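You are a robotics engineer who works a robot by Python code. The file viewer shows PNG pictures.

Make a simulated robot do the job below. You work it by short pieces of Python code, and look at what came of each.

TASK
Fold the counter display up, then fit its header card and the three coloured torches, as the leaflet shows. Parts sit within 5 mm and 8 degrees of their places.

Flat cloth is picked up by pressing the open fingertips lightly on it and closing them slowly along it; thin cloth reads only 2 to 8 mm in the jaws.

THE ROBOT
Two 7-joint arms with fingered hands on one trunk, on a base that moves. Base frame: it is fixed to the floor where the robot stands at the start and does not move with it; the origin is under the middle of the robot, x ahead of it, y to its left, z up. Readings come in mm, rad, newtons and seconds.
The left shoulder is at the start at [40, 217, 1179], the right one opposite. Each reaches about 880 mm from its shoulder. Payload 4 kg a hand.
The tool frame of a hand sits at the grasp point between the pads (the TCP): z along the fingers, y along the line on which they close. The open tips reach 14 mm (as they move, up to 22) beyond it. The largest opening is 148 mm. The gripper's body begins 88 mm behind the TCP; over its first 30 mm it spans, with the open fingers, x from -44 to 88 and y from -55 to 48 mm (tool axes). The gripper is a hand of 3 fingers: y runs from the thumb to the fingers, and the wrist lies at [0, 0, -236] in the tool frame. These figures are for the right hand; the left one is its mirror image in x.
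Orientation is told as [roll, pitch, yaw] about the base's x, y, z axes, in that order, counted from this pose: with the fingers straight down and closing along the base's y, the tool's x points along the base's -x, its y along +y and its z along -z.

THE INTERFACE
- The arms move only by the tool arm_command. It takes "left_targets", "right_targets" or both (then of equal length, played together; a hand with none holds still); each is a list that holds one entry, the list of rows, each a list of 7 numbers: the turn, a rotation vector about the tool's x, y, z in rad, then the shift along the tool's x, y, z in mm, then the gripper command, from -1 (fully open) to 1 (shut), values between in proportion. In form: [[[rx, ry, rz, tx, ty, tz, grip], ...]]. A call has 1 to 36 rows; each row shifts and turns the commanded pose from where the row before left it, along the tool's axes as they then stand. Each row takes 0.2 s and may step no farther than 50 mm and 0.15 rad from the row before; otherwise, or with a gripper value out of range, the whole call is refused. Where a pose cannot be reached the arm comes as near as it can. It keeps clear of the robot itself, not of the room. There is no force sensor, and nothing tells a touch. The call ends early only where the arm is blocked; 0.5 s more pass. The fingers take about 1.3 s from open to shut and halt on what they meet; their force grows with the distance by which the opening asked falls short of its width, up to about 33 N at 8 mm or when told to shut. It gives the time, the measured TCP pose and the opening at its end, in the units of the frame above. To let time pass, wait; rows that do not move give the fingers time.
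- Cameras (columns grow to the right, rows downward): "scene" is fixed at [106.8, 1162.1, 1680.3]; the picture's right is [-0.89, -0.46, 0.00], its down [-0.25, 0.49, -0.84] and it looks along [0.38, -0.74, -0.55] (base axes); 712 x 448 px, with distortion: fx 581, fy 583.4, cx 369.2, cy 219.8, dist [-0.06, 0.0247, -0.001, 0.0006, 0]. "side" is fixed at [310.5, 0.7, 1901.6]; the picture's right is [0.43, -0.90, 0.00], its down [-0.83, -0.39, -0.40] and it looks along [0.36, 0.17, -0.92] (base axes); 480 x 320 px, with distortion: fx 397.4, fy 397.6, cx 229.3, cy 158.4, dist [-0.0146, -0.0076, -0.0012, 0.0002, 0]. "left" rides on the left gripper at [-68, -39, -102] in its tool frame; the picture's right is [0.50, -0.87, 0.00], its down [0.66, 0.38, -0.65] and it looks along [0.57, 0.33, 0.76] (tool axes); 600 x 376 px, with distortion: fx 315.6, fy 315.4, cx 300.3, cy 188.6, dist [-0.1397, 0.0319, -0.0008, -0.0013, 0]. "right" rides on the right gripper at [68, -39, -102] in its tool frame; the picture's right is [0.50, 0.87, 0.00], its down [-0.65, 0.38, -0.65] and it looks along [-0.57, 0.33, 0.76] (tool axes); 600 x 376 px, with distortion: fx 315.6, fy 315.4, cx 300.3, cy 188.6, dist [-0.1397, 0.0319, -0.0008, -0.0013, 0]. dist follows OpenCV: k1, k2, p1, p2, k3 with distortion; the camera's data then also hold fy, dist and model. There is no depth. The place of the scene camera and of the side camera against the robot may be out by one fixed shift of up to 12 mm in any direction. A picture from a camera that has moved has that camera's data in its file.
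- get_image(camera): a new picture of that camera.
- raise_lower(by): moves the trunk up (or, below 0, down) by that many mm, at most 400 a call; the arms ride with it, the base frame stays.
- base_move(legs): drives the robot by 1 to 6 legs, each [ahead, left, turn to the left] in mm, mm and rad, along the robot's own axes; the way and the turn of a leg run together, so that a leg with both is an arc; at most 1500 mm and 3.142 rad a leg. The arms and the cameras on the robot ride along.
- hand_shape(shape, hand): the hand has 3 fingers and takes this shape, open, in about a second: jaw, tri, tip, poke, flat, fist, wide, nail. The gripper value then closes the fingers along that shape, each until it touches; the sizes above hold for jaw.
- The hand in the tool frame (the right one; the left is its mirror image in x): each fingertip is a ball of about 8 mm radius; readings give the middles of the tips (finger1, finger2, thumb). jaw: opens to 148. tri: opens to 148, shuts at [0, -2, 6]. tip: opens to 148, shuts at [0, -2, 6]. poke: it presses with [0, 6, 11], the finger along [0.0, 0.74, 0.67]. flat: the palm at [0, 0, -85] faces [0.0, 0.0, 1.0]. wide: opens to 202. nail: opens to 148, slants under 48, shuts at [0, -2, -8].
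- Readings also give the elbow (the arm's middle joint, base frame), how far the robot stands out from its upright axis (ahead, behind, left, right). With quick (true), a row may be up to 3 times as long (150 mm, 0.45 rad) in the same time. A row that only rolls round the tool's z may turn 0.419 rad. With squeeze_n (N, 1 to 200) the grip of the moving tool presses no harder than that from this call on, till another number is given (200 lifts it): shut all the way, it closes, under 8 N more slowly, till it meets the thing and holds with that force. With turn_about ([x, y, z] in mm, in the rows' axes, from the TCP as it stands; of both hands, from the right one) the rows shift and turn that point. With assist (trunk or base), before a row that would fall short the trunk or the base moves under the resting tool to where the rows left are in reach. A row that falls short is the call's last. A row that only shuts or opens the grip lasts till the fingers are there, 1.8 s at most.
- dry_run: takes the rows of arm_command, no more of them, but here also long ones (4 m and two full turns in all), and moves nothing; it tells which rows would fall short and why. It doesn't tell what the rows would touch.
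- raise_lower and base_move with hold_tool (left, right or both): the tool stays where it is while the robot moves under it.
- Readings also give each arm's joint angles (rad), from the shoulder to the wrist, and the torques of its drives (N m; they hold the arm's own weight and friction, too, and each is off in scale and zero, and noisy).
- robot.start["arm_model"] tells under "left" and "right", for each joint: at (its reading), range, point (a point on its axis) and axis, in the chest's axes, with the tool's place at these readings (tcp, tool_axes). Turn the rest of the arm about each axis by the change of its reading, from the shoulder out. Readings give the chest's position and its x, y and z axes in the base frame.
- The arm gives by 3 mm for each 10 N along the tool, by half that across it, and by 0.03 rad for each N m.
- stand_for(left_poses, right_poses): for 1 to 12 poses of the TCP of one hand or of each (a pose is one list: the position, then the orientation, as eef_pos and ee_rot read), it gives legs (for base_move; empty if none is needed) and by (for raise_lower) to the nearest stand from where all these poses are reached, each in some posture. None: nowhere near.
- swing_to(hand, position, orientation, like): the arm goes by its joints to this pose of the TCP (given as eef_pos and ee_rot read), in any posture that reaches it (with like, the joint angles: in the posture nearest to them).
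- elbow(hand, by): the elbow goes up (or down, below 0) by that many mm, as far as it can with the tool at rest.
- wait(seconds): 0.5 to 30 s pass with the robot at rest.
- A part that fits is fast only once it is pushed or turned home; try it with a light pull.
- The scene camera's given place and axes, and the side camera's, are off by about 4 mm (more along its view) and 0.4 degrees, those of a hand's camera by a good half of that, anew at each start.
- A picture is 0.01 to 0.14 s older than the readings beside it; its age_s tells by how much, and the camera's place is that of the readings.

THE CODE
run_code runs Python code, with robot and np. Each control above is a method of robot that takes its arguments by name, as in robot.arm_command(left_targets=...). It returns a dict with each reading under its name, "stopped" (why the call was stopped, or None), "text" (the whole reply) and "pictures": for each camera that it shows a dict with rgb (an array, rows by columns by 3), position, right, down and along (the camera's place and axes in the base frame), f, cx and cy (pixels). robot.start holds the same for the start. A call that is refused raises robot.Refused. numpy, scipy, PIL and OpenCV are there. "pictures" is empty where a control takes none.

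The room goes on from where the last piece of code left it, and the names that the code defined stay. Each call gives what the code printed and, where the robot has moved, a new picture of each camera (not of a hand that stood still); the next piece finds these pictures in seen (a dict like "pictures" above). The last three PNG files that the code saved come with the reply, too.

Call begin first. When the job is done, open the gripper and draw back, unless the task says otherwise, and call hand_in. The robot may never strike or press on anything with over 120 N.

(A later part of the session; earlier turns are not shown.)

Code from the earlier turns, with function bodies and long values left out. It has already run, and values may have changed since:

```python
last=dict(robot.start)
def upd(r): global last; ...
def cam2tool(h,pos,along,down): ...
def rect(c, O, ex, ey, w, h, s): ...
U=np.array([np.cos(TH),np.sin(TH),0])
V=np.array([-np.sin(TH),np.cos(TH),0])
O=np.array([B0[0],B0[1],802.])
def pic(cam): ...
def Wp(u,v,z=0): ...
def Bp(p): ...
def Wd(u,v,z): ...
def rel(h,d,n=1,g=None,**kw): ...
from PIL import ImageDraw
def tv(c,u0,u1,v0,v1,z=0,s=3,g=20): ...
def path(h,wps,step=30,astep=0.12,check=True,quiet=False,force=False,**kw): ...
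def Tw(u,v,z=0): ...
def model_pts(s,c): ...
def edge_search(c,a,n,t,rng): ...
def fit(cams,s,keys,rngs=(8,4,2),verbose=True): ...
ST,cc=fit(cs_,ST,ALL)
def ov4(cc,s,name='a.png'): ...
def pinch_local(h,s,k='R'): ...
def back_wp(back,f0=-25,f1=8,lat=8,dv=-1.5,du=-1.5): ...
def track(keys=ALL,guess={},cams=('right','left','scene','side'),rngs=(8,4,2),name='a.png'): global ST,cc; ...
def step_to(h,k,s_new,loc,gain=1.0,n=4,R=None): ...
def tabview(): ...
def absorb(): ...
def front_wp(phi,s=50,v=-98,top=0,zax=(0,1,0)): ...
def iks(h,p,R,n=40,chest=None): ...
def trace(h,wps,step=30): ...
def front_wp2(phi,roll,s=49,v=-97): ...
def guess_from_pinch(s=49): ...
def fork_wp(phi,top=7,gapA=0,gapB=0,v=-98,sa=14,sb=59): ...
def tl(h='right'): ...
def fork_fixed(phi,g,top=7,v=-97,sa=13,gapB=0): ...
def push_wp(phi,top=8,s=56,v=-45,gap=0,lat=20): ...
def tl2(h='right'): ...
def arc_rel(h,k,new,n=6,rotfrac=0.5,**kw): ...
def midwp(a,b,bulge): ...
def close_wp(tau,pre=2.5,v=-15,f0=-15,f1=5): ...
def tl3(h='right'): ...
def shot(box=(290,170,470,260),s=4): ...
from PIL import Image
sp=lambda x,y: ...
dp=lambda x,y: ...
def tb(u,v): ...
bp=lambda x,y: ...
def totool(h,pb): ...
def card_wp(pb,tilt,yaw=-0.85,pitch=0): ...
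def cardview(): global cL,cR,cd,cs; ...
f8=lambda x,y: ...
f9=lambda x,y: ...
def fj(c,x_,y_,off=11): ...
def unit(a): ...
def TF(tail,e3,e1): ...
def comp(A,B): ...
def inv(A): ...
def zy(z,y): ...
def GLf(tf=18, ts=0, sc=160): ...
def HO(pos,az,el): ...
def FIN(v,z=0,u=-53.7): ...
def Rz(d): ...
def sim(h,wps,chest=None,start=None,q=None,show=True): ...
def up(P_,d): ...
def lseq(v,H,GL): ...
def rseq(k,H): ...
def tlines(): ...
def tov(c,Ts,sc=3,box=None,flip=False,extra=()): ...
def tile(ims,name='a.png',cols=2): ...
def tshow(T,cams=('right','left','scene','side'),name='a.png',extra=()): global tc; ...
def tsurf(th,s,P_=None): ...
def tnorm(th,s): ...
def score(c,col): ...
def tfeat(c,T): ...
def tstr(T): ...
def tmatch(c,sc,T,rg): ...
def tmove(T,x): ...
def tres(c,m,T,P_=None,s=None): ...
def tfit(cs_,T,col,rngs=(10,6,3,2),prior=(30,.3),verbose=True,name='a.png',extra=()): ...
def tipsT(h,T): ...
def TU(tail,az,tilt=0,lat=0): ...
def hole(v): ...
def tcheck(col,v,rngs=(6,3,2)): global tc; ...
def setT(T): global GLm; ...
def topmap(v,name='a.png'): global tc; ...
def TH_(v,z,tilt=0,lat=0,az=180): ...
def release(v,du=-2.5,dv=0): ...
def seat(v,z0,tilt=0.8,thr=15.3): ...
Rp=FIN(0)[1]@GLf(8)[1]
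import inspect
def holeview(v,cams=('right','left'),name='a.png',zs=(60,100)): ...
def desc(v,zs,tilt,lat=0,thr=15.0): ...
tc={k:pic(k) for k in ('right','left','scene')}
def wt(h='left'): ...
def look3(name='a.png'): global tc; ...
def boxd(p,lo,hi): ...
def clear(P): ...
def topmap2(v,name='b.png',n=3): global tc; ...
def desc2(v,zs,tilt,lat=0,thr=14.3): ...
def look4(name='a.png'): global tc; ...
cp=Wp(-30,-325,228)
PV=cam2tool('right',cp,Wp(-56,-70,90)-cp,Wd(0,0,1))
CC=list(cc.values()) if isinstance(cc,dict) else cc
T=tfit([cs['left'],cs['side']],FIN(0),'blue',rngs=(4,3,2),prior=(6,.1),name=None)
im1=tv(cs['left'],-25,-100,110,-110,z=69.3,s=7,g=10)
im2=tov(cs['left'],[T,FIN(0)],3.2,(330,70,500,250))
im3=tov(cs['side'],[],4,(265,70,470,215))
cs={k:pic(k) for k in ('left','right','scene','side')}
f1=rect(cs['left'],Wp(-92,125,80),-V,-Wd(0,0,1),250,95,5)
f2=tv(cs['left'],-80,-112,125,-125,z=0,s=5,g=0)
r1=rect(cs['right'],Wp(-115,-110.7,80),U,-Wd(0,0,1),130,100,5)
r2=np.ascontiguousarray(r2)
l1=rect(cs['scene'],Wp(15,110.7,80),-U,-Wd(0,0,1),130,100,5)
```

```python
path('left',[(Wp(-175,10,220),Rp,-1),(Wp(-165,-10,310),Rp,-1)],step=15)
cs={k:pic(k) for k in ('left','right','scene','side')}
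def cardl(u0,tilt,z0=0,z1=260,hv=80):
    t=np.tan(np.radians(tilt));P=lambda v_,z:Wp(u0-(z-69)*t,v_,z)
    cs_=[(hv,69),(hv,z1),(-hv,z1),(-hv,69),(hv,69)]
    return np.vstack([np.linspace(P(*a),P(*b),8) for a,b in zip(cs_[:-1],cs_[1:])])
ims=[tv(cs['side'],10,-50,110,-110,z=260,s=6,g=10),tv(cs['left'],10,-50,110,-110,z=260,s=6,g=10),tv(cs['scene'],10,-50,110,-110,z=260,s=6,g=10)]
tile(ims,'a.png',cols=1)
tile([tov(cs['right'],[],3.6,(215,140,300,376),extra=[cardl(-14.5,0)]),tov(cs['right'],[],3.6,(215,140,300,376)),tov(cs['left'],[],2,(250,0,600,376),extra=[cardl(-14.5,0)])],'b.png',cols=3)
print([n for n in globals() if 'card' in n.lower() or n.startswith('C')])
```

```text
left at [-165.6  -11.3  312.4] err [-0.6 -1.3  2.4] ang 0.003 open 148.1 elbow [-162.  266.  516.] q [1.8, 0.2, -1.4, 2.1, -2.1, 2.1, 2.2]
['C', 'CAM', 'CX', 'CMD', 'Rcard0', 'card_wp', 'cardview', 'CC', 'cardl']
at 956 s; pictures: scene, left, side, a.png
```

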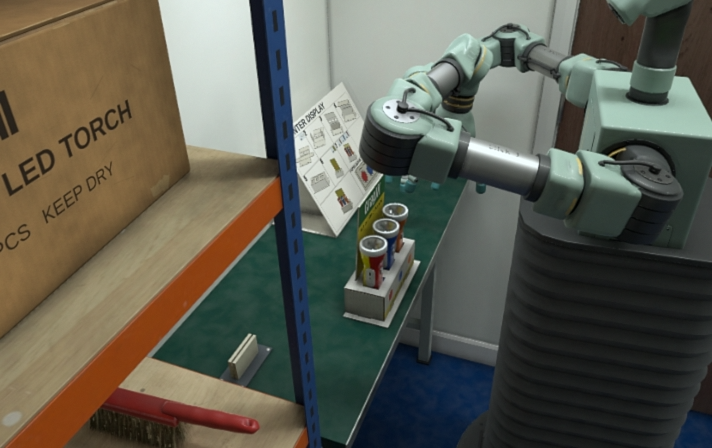

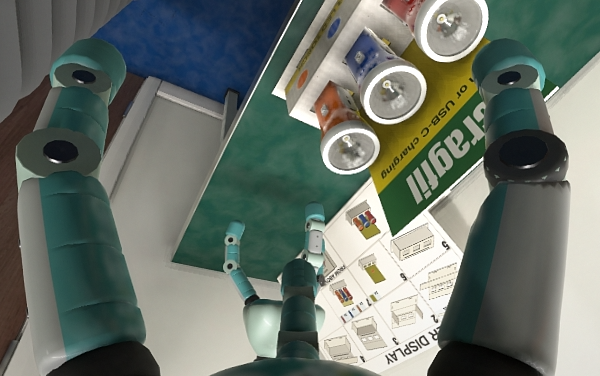

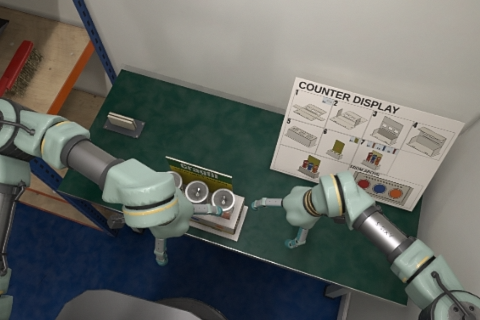

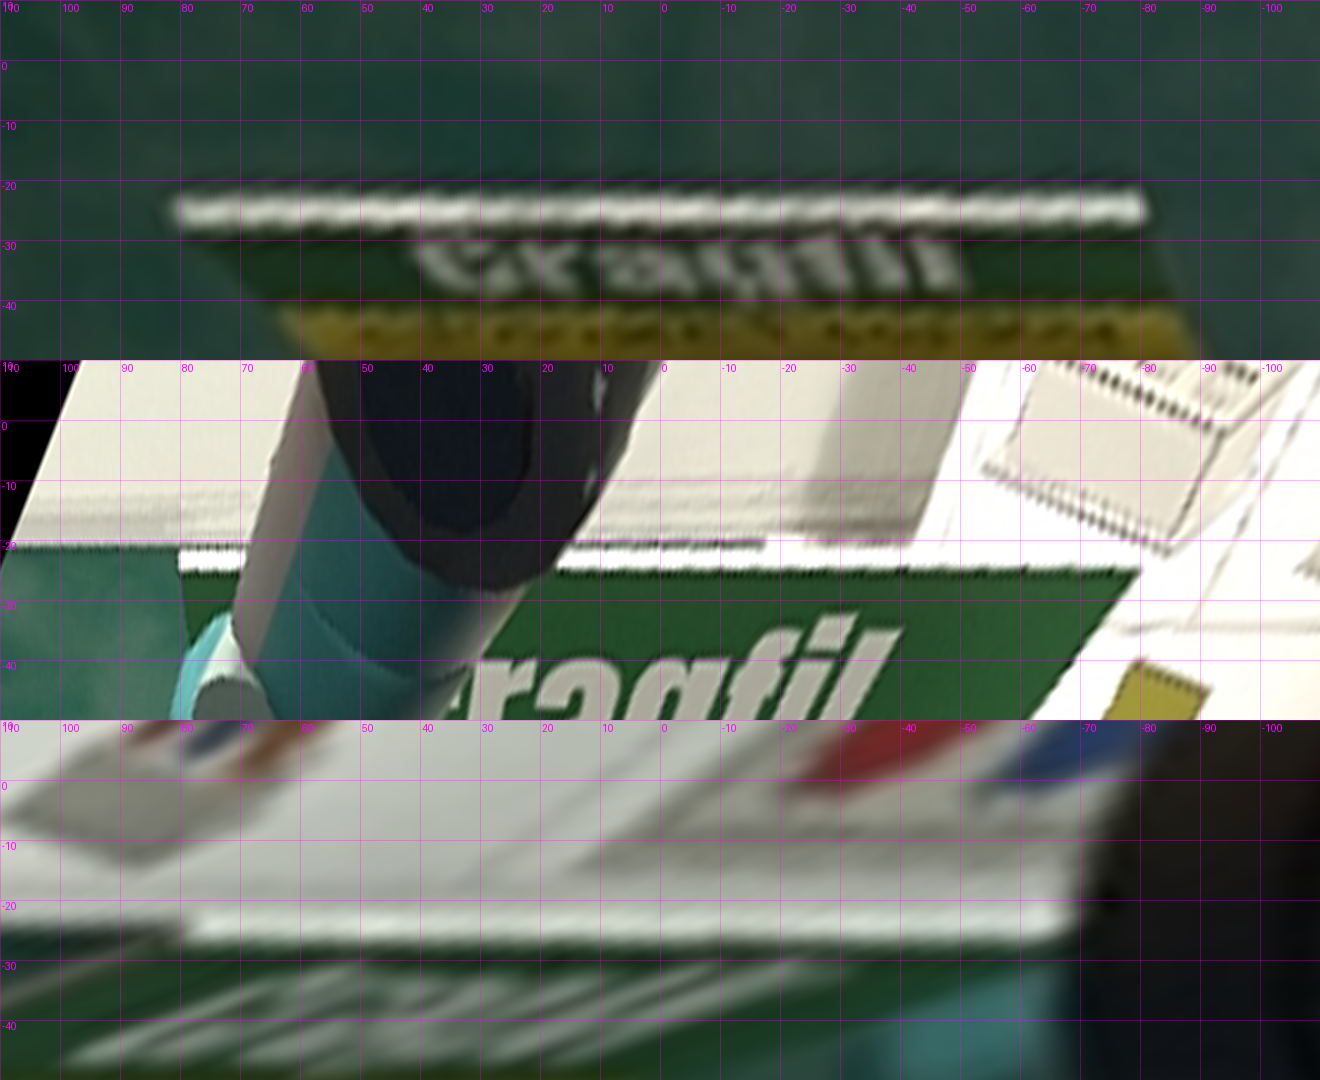

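```python
print(ST);print(Bp(Rp[:,2]+O).round(2),Bp(Rp[:,1]+O).round(2))
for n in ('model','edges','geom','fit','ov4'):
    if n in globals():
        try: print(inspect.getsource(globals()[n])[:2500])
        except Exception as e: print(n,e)
tile([tov(cs['right'],[],3.6,(215,140,300,376),extra=[cardl(-14.5,0)]),tov(cs['right'],[],3.6,(215,140,300,376)),tov(cs['right'],[],14,(240,148,275,200))],'b.png',cols=3)
```

```text
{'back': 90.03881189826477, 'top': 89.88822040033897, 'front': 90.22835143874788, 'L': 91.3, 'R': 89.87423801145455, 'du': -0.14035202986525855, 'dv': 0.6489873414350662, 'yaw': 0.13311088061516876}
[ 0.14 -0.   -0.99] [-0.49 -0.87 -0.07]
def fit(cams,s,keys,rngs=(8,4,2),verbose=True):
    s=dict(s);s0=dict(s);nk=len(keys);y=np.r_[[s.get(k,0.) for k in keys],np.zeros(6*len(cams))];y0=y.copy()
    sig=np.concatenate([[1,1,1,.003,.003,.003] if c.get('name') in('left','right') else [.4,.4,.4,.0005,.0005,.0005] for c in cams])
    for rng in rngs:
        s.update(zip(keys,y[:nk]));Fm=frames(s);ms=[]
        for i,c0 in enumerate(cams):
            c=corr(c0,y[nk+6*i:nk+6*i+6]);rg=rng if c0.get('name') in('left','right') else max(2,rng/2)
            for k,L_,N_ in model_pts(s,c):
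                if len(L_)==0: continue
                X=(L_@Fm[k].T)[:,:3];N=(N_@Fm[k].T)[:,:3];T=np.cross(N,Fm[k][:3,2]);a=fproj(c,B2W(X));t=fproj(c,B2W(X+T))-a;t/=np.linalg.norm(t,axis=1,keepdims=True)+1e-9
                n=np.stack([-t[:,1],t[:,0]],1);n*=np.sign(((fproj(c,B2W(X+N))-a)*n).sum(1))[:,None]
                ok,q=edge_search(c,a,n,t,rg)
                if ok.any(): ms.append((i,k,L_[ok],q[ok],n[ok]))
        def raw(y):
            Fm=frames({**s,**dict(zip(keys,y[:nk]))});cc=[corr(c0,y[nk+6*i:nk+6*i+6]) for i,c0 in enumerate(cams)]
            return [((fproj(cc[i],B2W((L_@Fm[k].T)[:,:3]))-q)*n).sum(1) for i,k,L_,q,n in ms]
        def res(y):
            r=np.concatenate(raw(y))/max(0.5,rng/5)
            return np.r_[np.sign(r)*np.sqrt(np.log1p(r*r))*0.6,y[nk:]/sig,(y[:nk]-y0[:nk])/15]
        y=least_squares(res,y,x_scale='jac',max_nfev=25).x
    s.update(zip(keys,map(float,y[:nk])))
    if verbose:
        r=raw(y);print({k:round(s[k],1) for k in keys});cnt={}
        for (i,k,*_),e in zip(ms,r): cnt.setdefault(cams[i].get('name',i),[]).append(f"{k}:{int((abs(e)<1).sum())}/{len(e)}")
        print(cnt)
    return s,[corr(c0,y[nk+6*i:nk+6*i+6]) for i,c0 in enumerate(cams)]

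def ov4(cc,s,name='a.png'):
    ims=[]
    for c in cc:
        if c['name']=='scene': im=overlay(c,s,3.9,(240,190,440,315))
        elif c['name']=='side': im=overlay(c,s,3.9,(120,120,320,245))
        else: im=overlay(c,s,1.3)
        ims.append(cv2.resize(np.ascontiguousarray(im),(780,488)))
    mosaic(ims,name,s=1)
at 956 s; pictures: b.png
```

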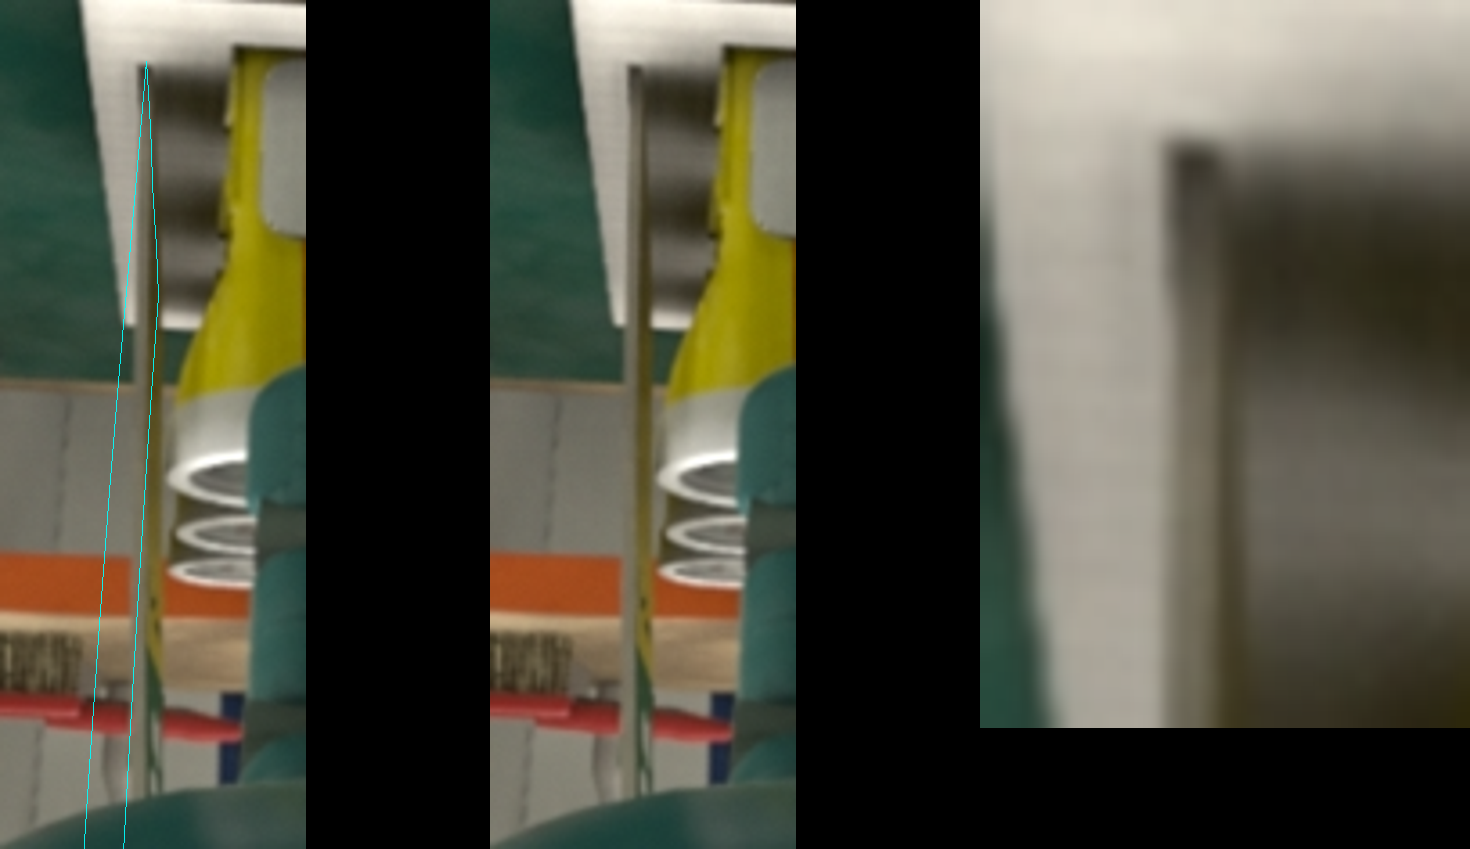

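```python
path('left',[(Wp(-150,0,270),Rp,-0.5),(Wp(-85,0,251),Rp,-0.5)],step=10)
print(wt())
def cardpic(name='a.png'):
    global tc
    tc={k:pic(k) for k in ('right','side','left')}
    r2=np.ascontiguousarray(rect(tc['right'],Wp(-60,-80,250),U,-Wd(0,0,1),70,190,4));im=Image.fromarray(r2);d=ImageDraw.Draw(im,'RGBA')
    for u_ in (-13.7,): d.line([((u_+60)*4,0),((u_+60)*4,760)],fill=(0,255,255,160))
    tile([np.array(im),tv(tc['side'],10,-60,100,-100,z=260,s=4,g=10)],name,cols=2)
cardpic()
```

```text
left at [-83.4  -1.5 253.6] err [ 1.6 -1.5  2.6] ang 0.005 open 108.5 elbow [-161.  277.  476.] q [1.7, 0.2, -1.5, 1.9, -2.2, 1.9, 2.0]
[[-146.0, -2.5, 238.7], [-50.6, -57.1, 251.5], [-52.0, 52.9, 251.7]]
at 959 s; pictures: scene, left, side, a.png
```

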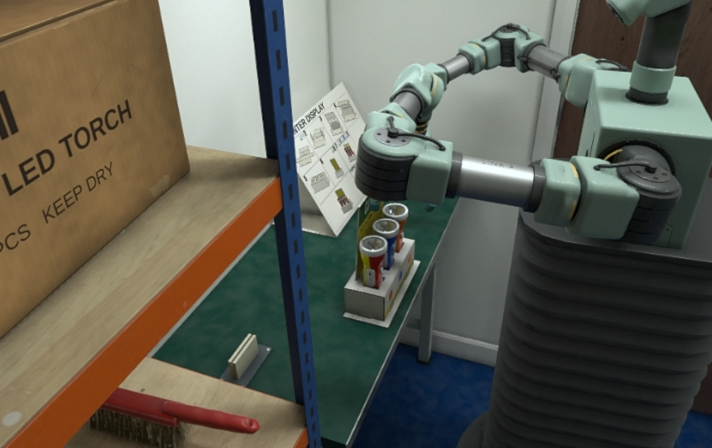

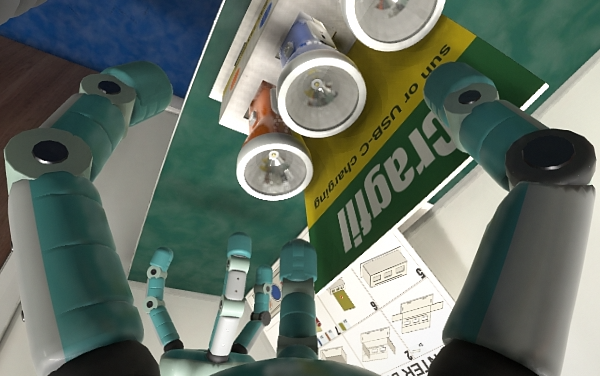

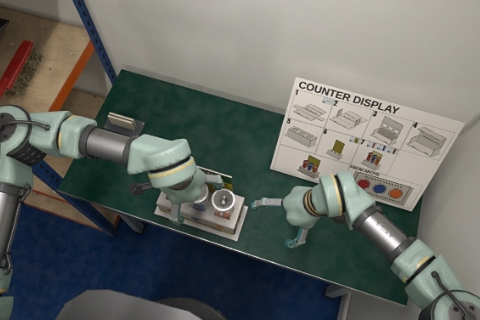

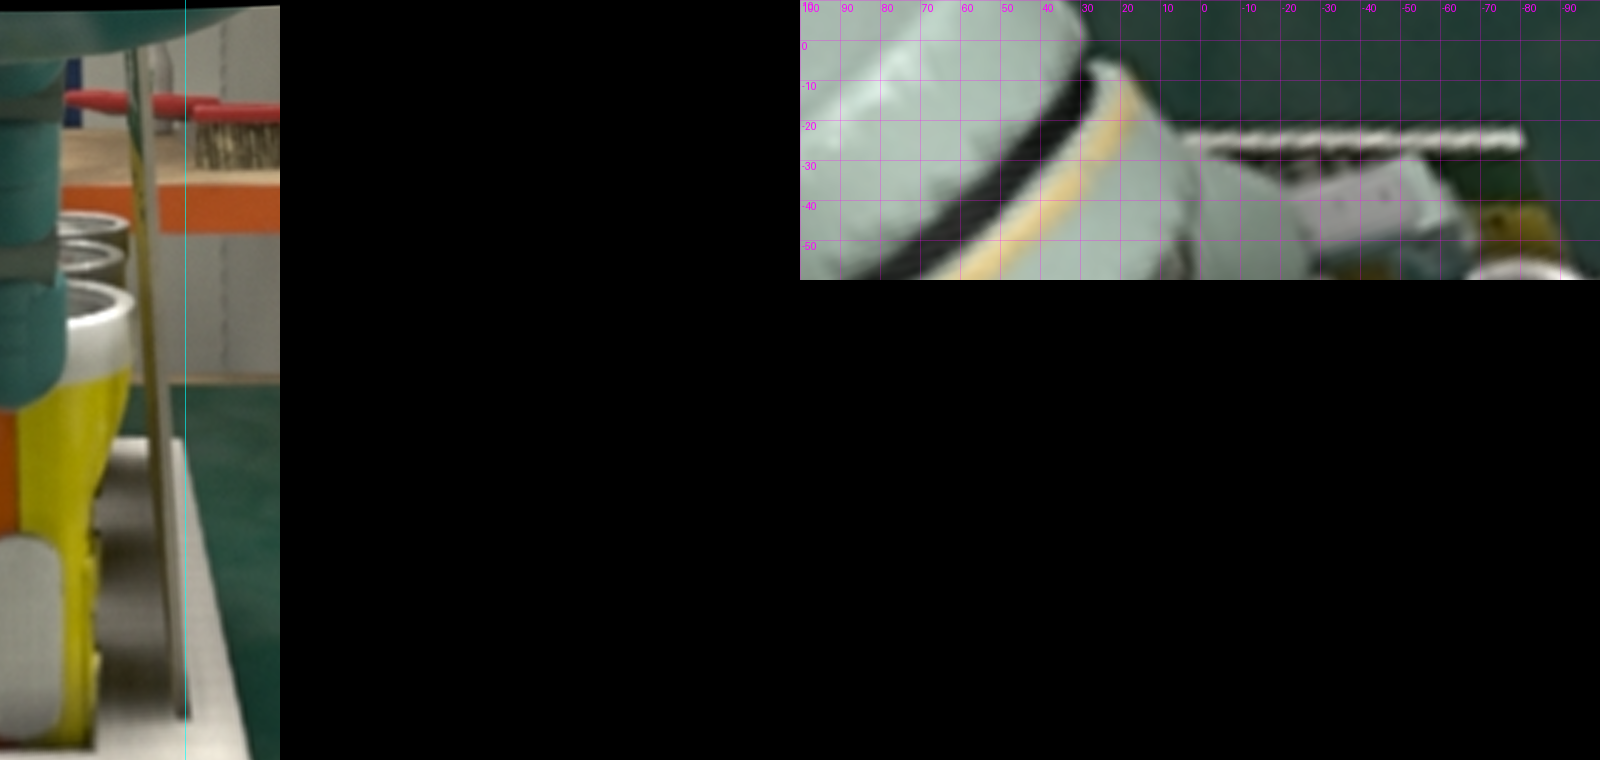

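```python
rel('left',(10,0,-2),n=3);rel('left',(9,0,0),n=6);print(wt(),last['left_joint torques'])
cardpic()
```

```text
[[-128.8, -1.4, 234.1], [-33.4, -56.2, 247.1], [-34.6, 53.9, 247.2]] [16.35, 0.97, 6.15, -0.54, -0.09, -0.18, 0.04]
at 962 s; pictures: scene, left, side, a.png
```

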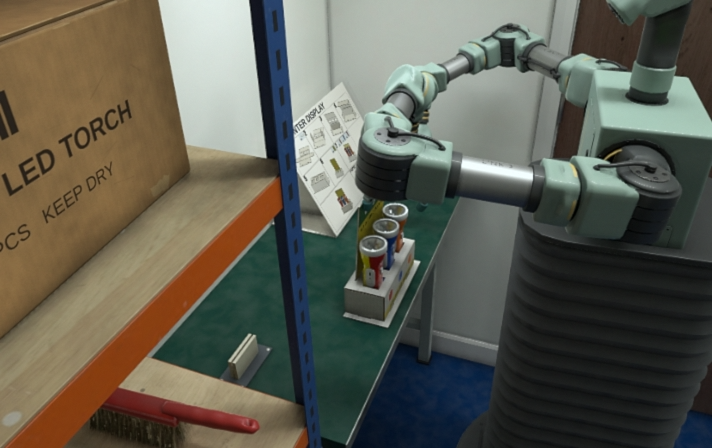

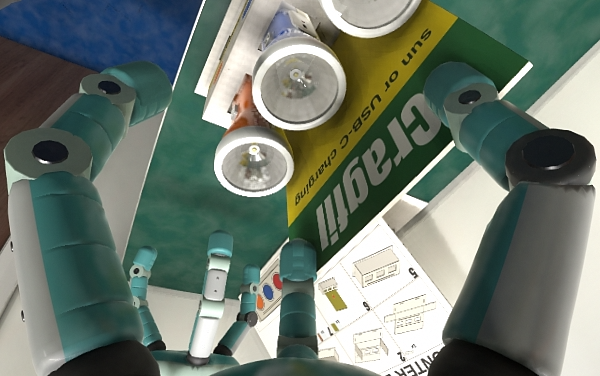

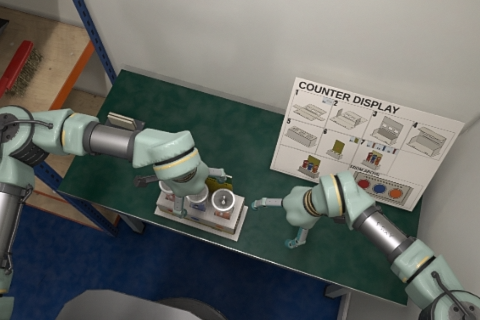

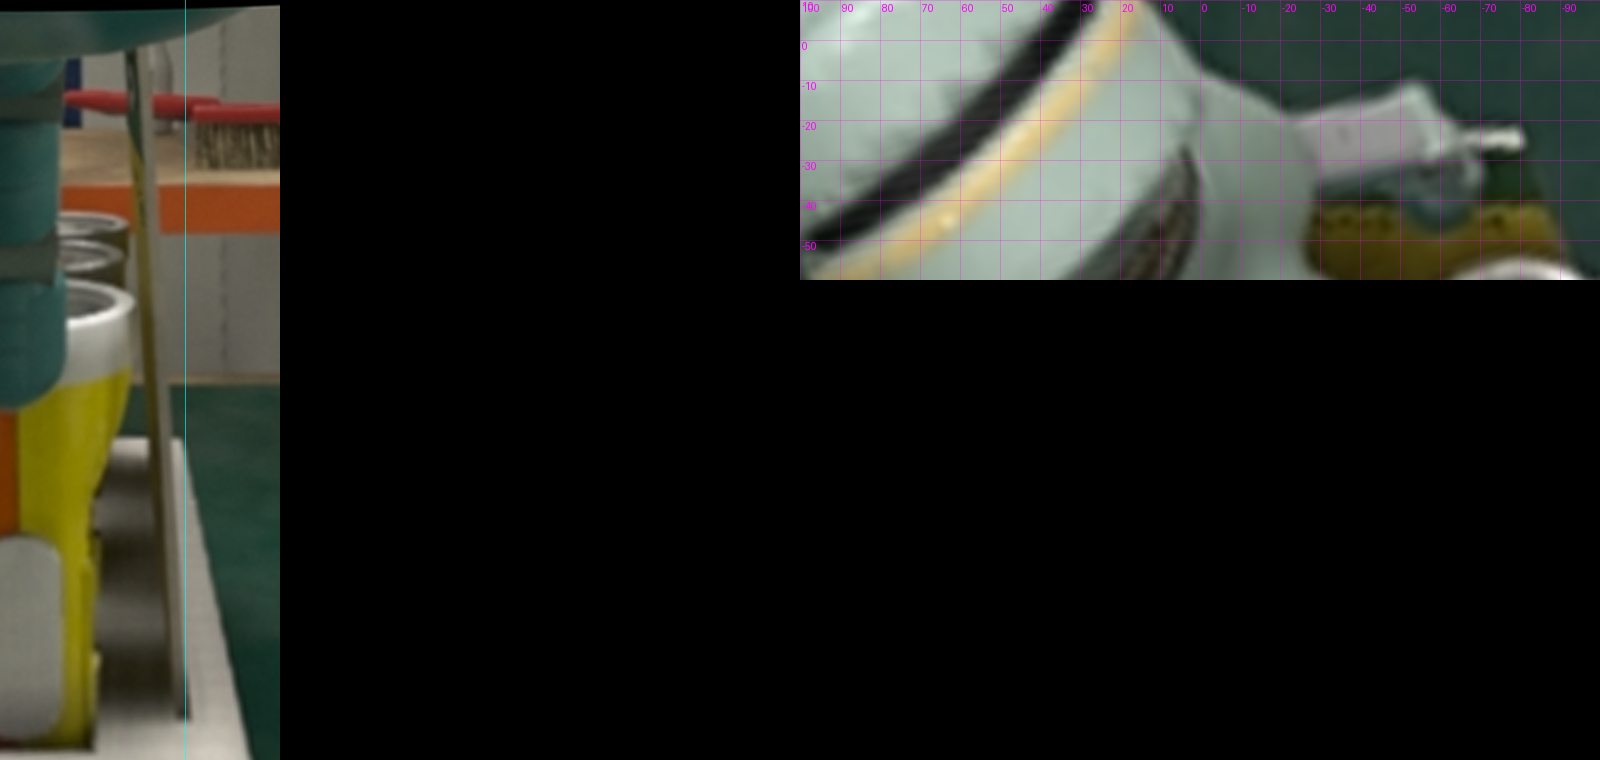

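```python
rel('left',(7,0,0),n=7);print(wt(),last['left_joint torques'])
cardpic()
```

```text
[[-122.5, -2.8, 235.3], [-27.0, -57.3, 248.3], [-28.4, 52.7, 248.4]] [16.37, 0.95, 6.25, -1.12, -0.12, -0.13, -0.04]
at 963 s; pictures: scene, left, side, a.png
```

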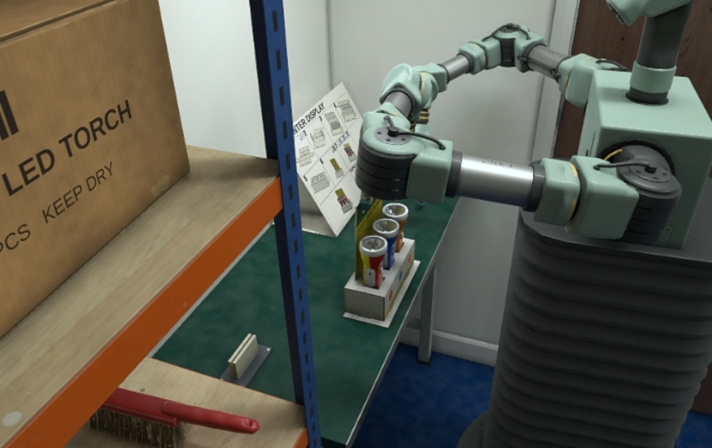

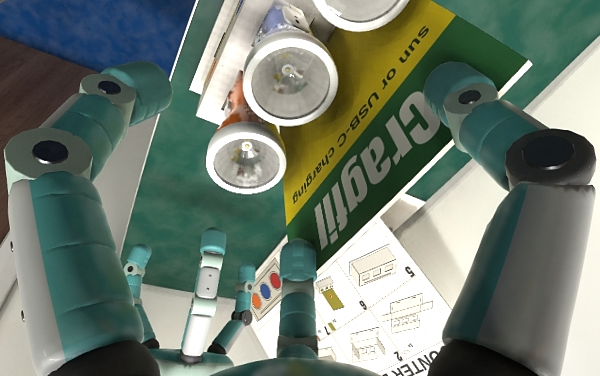

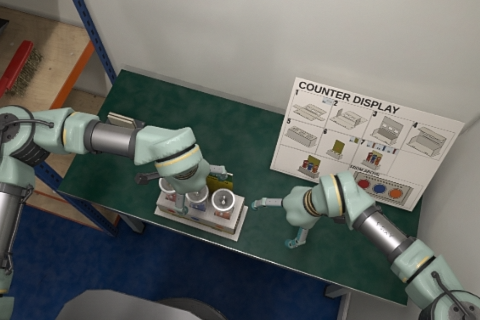

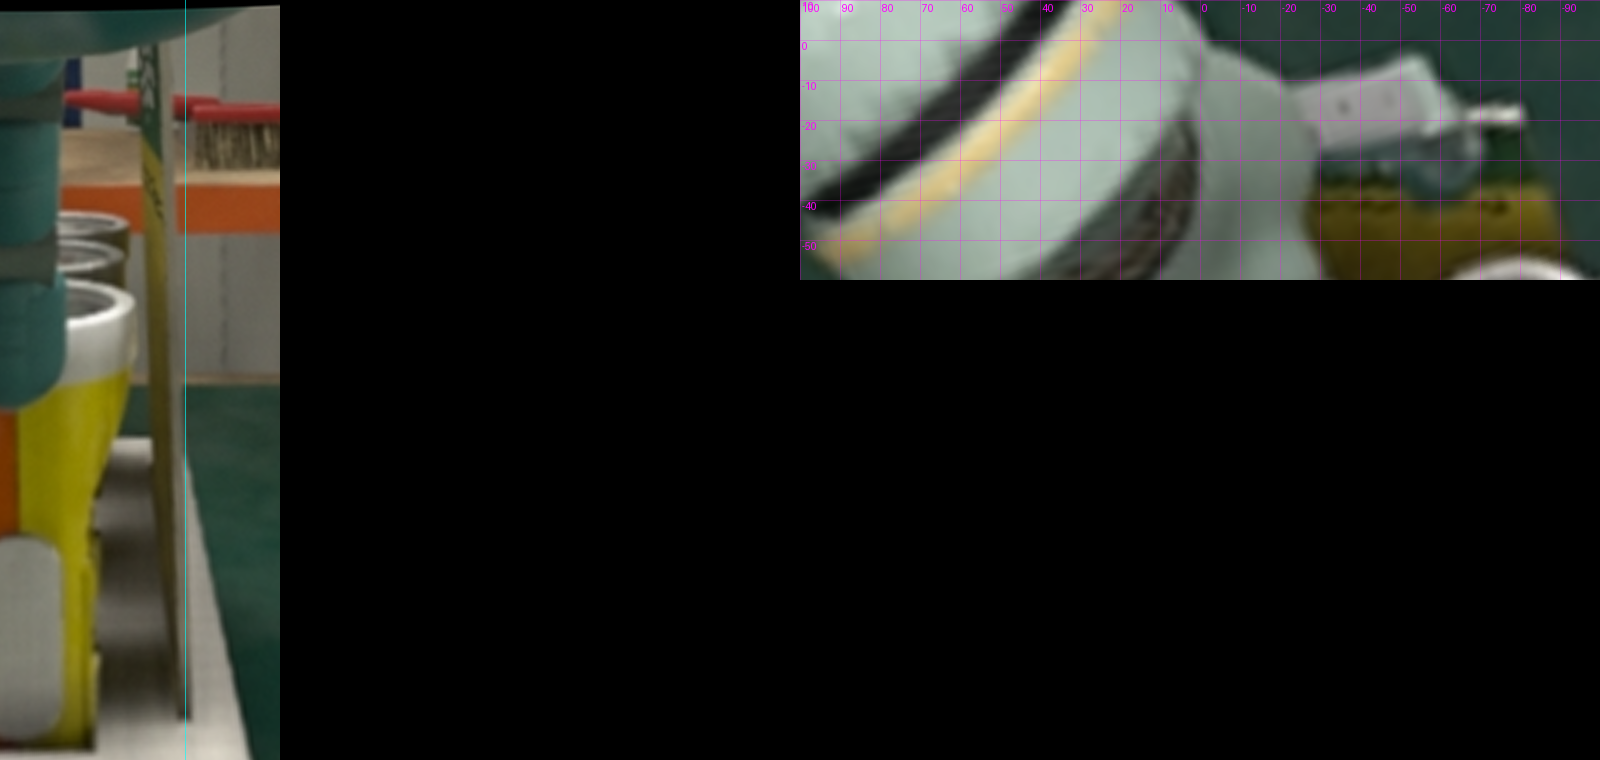

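```python
rel('left',(5.5,0,0),n=6);print(wt(),last['left_joint torques'])
cardpic('b.png')
rel('left',(-8,0,0),n=4);rel('left',(-60,0,40),n=5)
upd(robot.wait(seconds=3))
cardpic()
```

```text
[[-114.7, -2.7, 236.1], [-19.3, -57.2, 249.1], [-20.7, 52.8, 249.2]] [16.73, 1.05, 6.34, -0.53, -0.04, -0.15, -0.03]
at 970 s; pictures: scene, left, side, b.png, a.png
```

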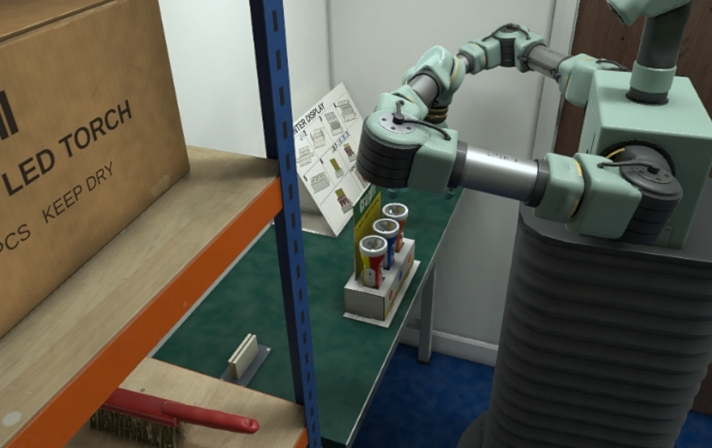

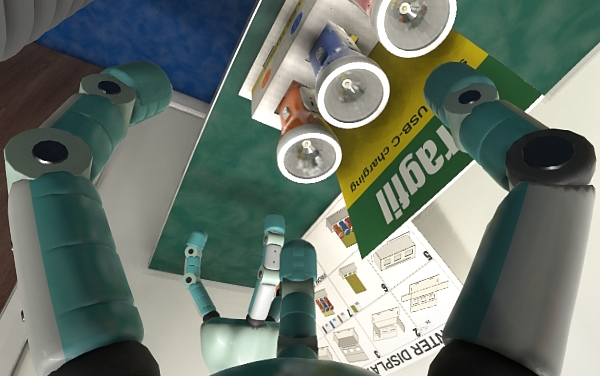

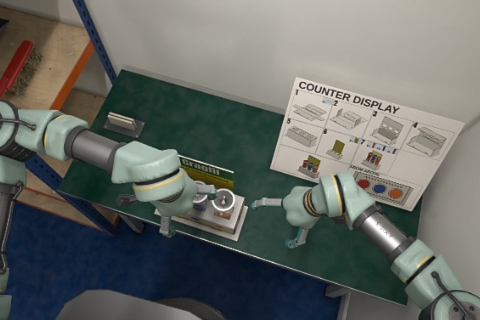

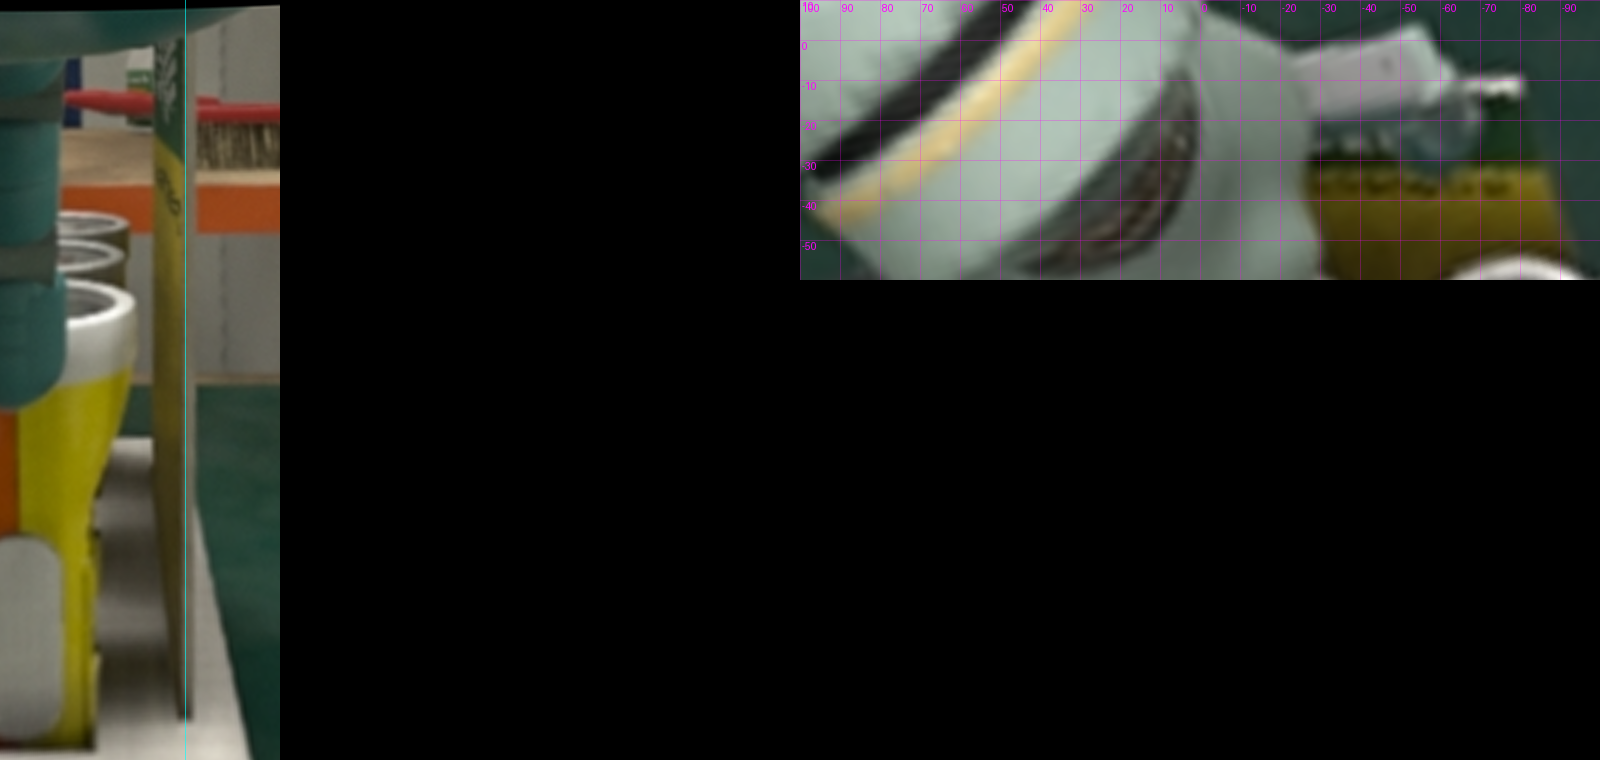

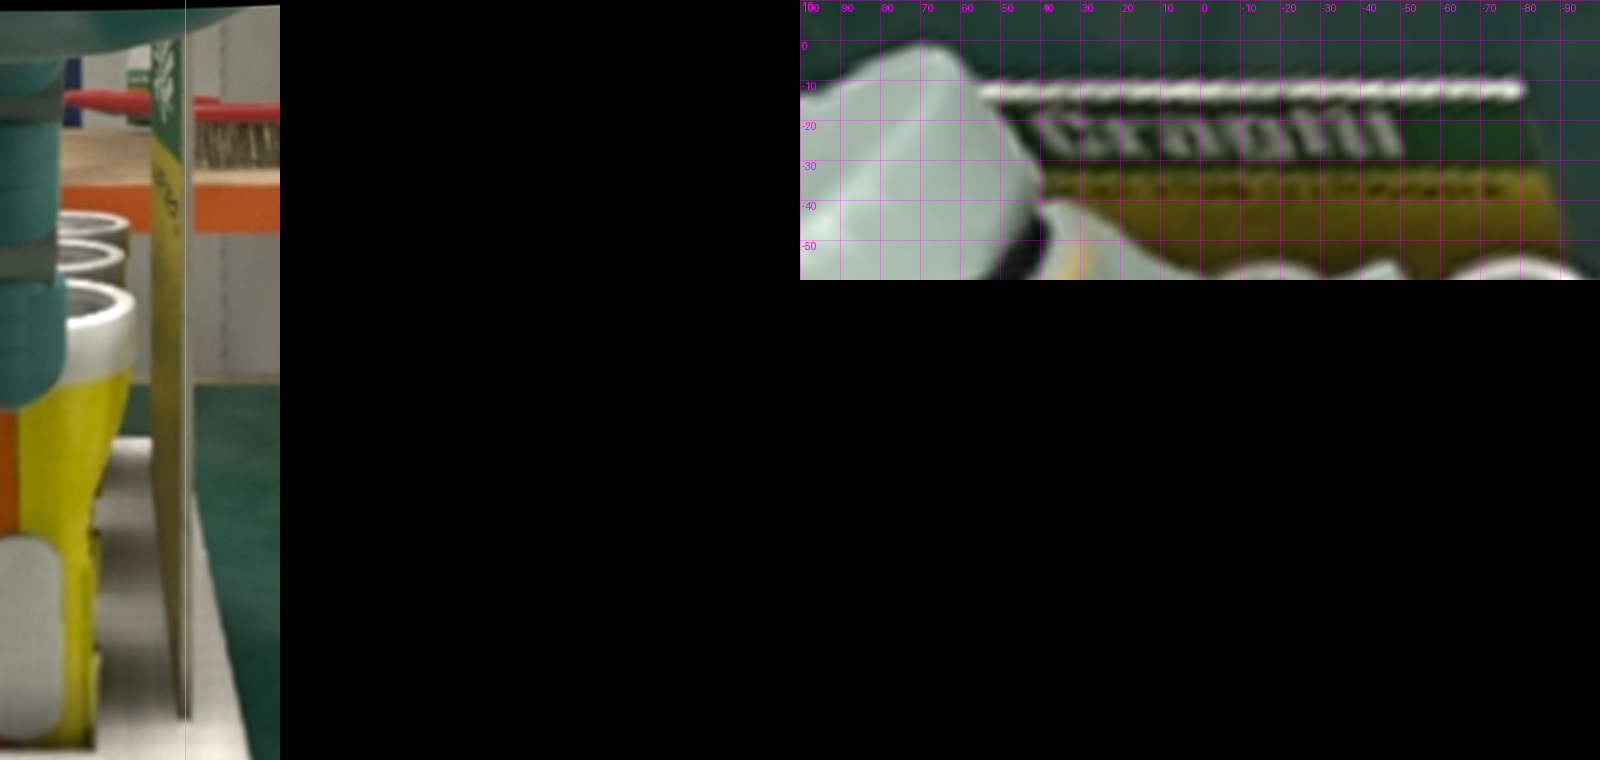

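```python
path('left',[(Wp(-165,10,400),Rp,-1)],step=20)
path('right',[(Wp(0,-220,240),None,-0.8),(Wp(0,-240,320),None,-1)],step=20)
upd(robot.wait(seconds=8))
track(['du','dv','yaw','top','front'],rngs=(4,3,2),name='b.png')
CC=list(cc.values()) if isinstance(cc,dict) else cc
for col,v_ in (('red',70.5),('blue',0),('orange',-70.5)):
    print(col,end=' ');T=tfit(CC,FIN(v_),col,rngs=(4,3,2),prior=(3,.03),name=None)
cs={k:pic(k) for k in ('side','scene')}
tile([tv(cs['side'],10,-60,100,-100,z=260,s=4,g=10),tov(cs['scene'],[],4,(320,160,450,335))],'a.png',cols=2)
print(last['left_opening'],last['right_opening'])
```

```text
left at [-163.8    9.2  401.8] err [ 1.2 -0.8  1.8] ang 0.002 open 147.9 elbow [-191.  282.  582.] q [2.0, 0.3, -1.3, 2.0, -2.0, 2.2, 2.0]
right at [  -2.6 -240.4  318.9] err [-2.6 -0.4 -1.1] ang 0.006 open 146.3 elbow [-222. -493.  515.] q [2.0, 0.9, -1.8, 1.6, -1.5, 1.7, 0.7]
{'du': -0.0, 'dv': 0.8, 'yaw': 0.2, 'top': 88.9, 'front': 96.0}
{'right': ['base:31/31', 'top:61/102', 'R:21/21'], 'left': ['base:42/42', 'top:56/78', 'front:22/26', 'R:0/5'], 'scene': ['base:104/104', 'top:99/111', 'front:37/53', 'L:6/6', 'R:0/8'], 'side': ['base:96/96', 'top:79/94', 'front:0/8']}
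red n [26, 19, 64, 17] med res 0.42 tail [-40.8  70.3   1.3] head [-52.9  70.4 173.3] e1 [-0.99 -0.07 -0.07]
blue n [43, 36, 49, 16] med res 0.34 tail [-55.4   1.6   0.2] head [-54.9  -1.  172.7] e1 [-1.    0.02  0.  ]
orange n [68, 42, 49, 22] med res 0.35 tail [-53.4 -69.4   0.3] head [-53.6 -69.3 172.8] e1 [-1.   -0.01 -0.  ]
147.9 146.3
at 982 s; pictures: scene, right, left, side, b.png, a.png
```

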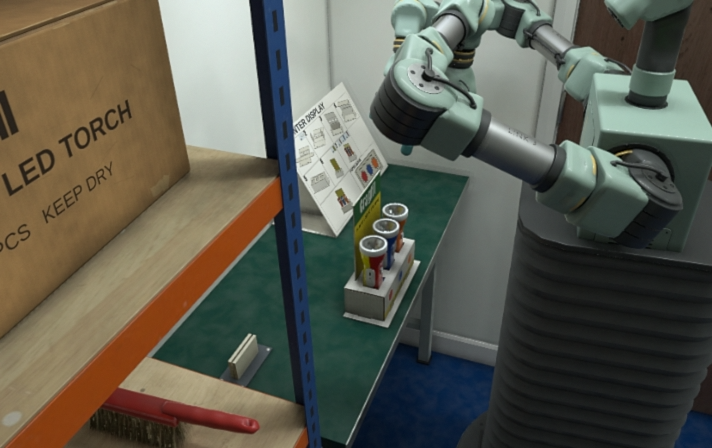

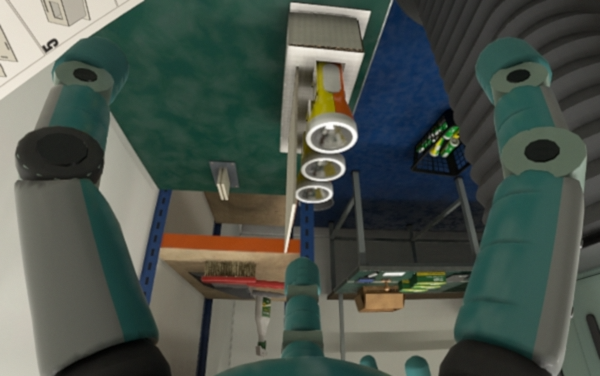

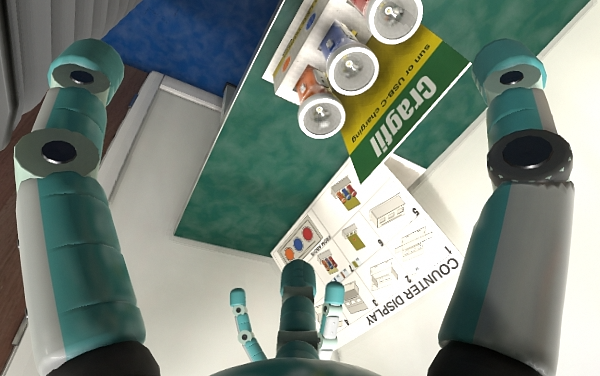

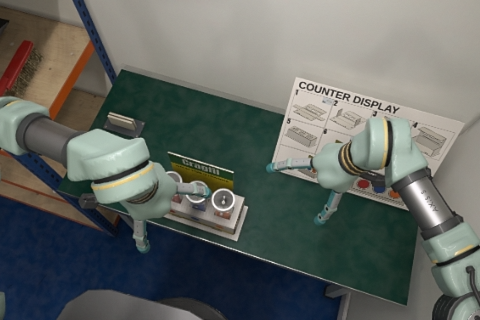

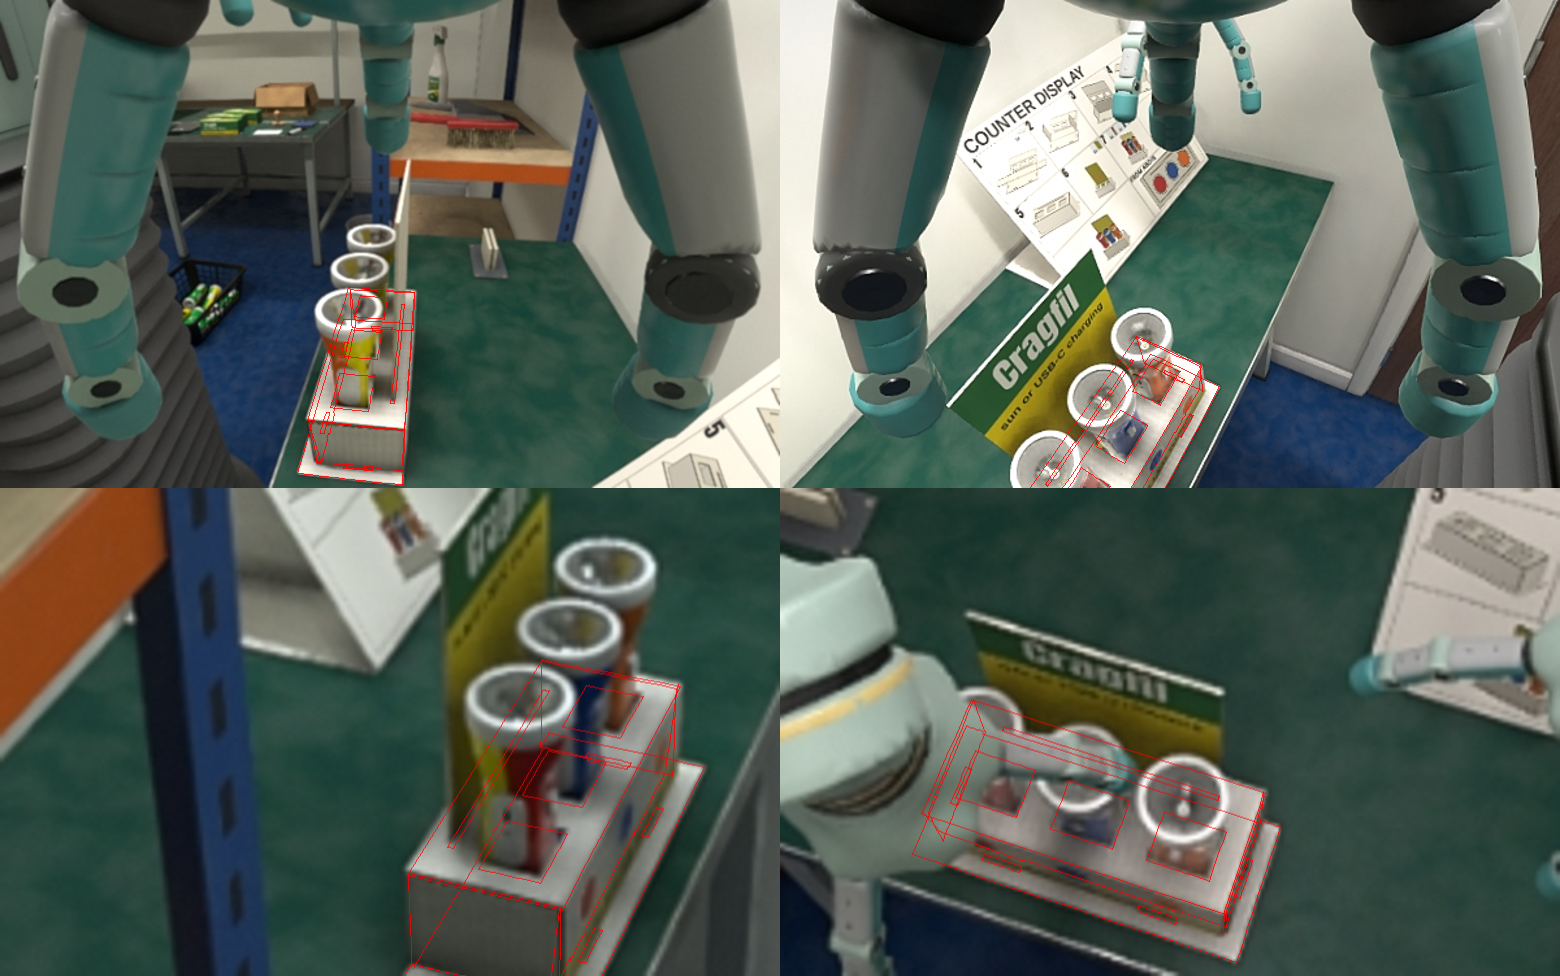

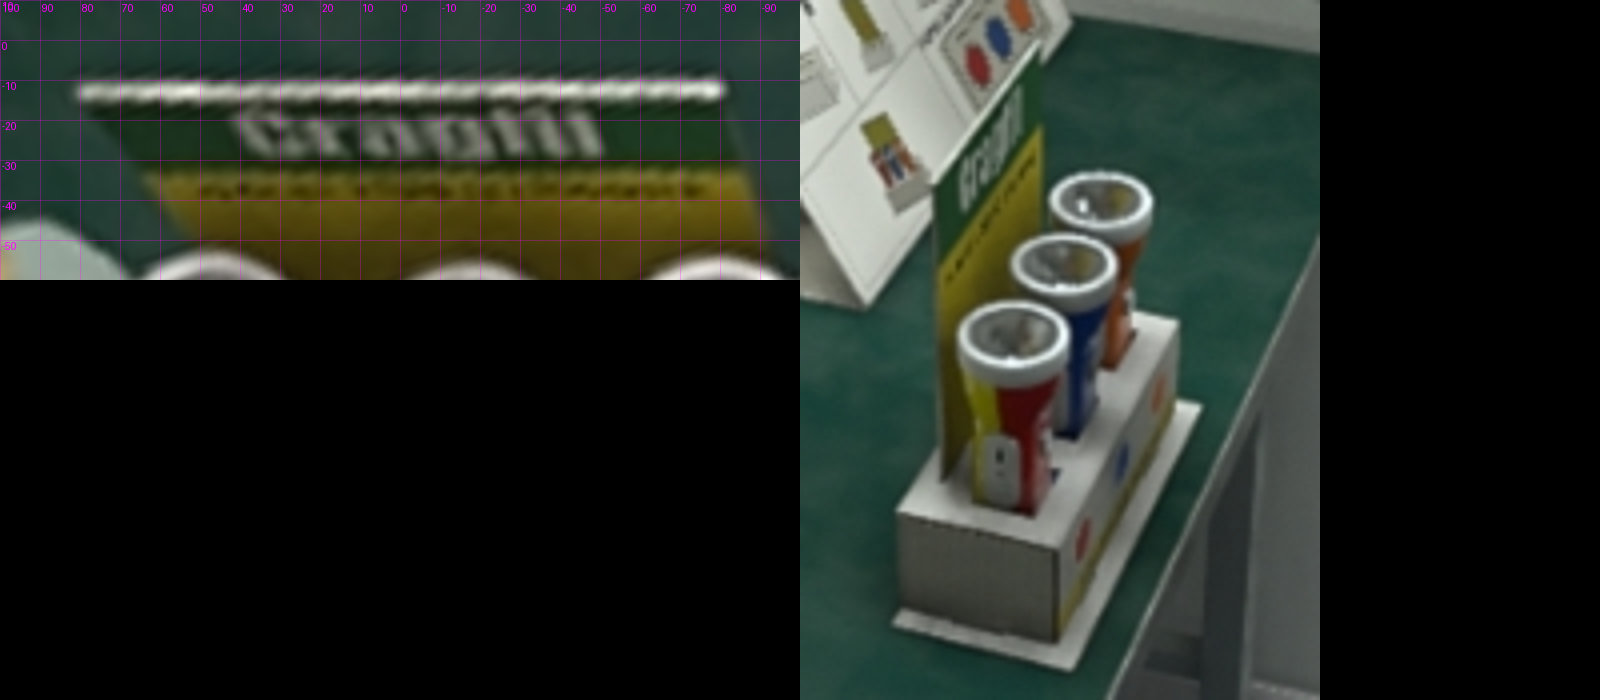

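```python
ST.update(top=89.9,front=90.2)
path('left',[(Wp(-180,10,300),Rp,-1),(Wp(-185,25,170),Rp,-1)],step=20)
cs={k:pic(k) for k in ('left','right','scene','side')}
for col,v_ in (('red',70.5),):
    print(col,end=' ');T=tfit([cs['left'],cs['scene'],cs['side']],FIN(v_),col,rngs=(4,3,2),prior=(6,.1),name=None)
f1=rect(cs['left'],Wp(-92,125,80),-V,-Wd(0,0,1),250,95,4)
l1=rect(cs['scene'],Wp(15,110.7,80),-U,-Wd(0,0,1),130,100,4)
s1=np.ascontiguousarray(rect(cs['scene'],Wp(0,91,180),-U,-Wd(0,0,1),110,125,4))
tile([f1,l1,tov(cs['scene'],[FIN(70.5)],6,(345,228,405,305)),s1],'a.png',cols=2)
path('left',[(Wp(-180,10,300),Rp,-1),(Wp(-170,10,400),Rp,-1)],step=20)
```

```text
left at [-183.4   26.   172.8] err [1.6 1.  2.8] ang 0.002 open 147.9 elbow [-162.  295.  418.] q [1.6, 0.3, -1.6, 2.3, -2.4, 1.9, 2.3]
red n [33, 44, 30] med res 0.30 tail [-56.1  75.7   0.8] head [-51.7  71.2 173.2] e1 [-1.   -0.05  0.02]
left at [-168.9    8.5  403.2] err [ 1.1 -1.5  3.2] ang 0.002 open 147.9 elbow [-193.  282.  580.] q [2.0, 0.3, -1.3, 2.0, -1.9, 2.2, 2.0]
at 988 s; pictures: scene, left, side, a.png
```

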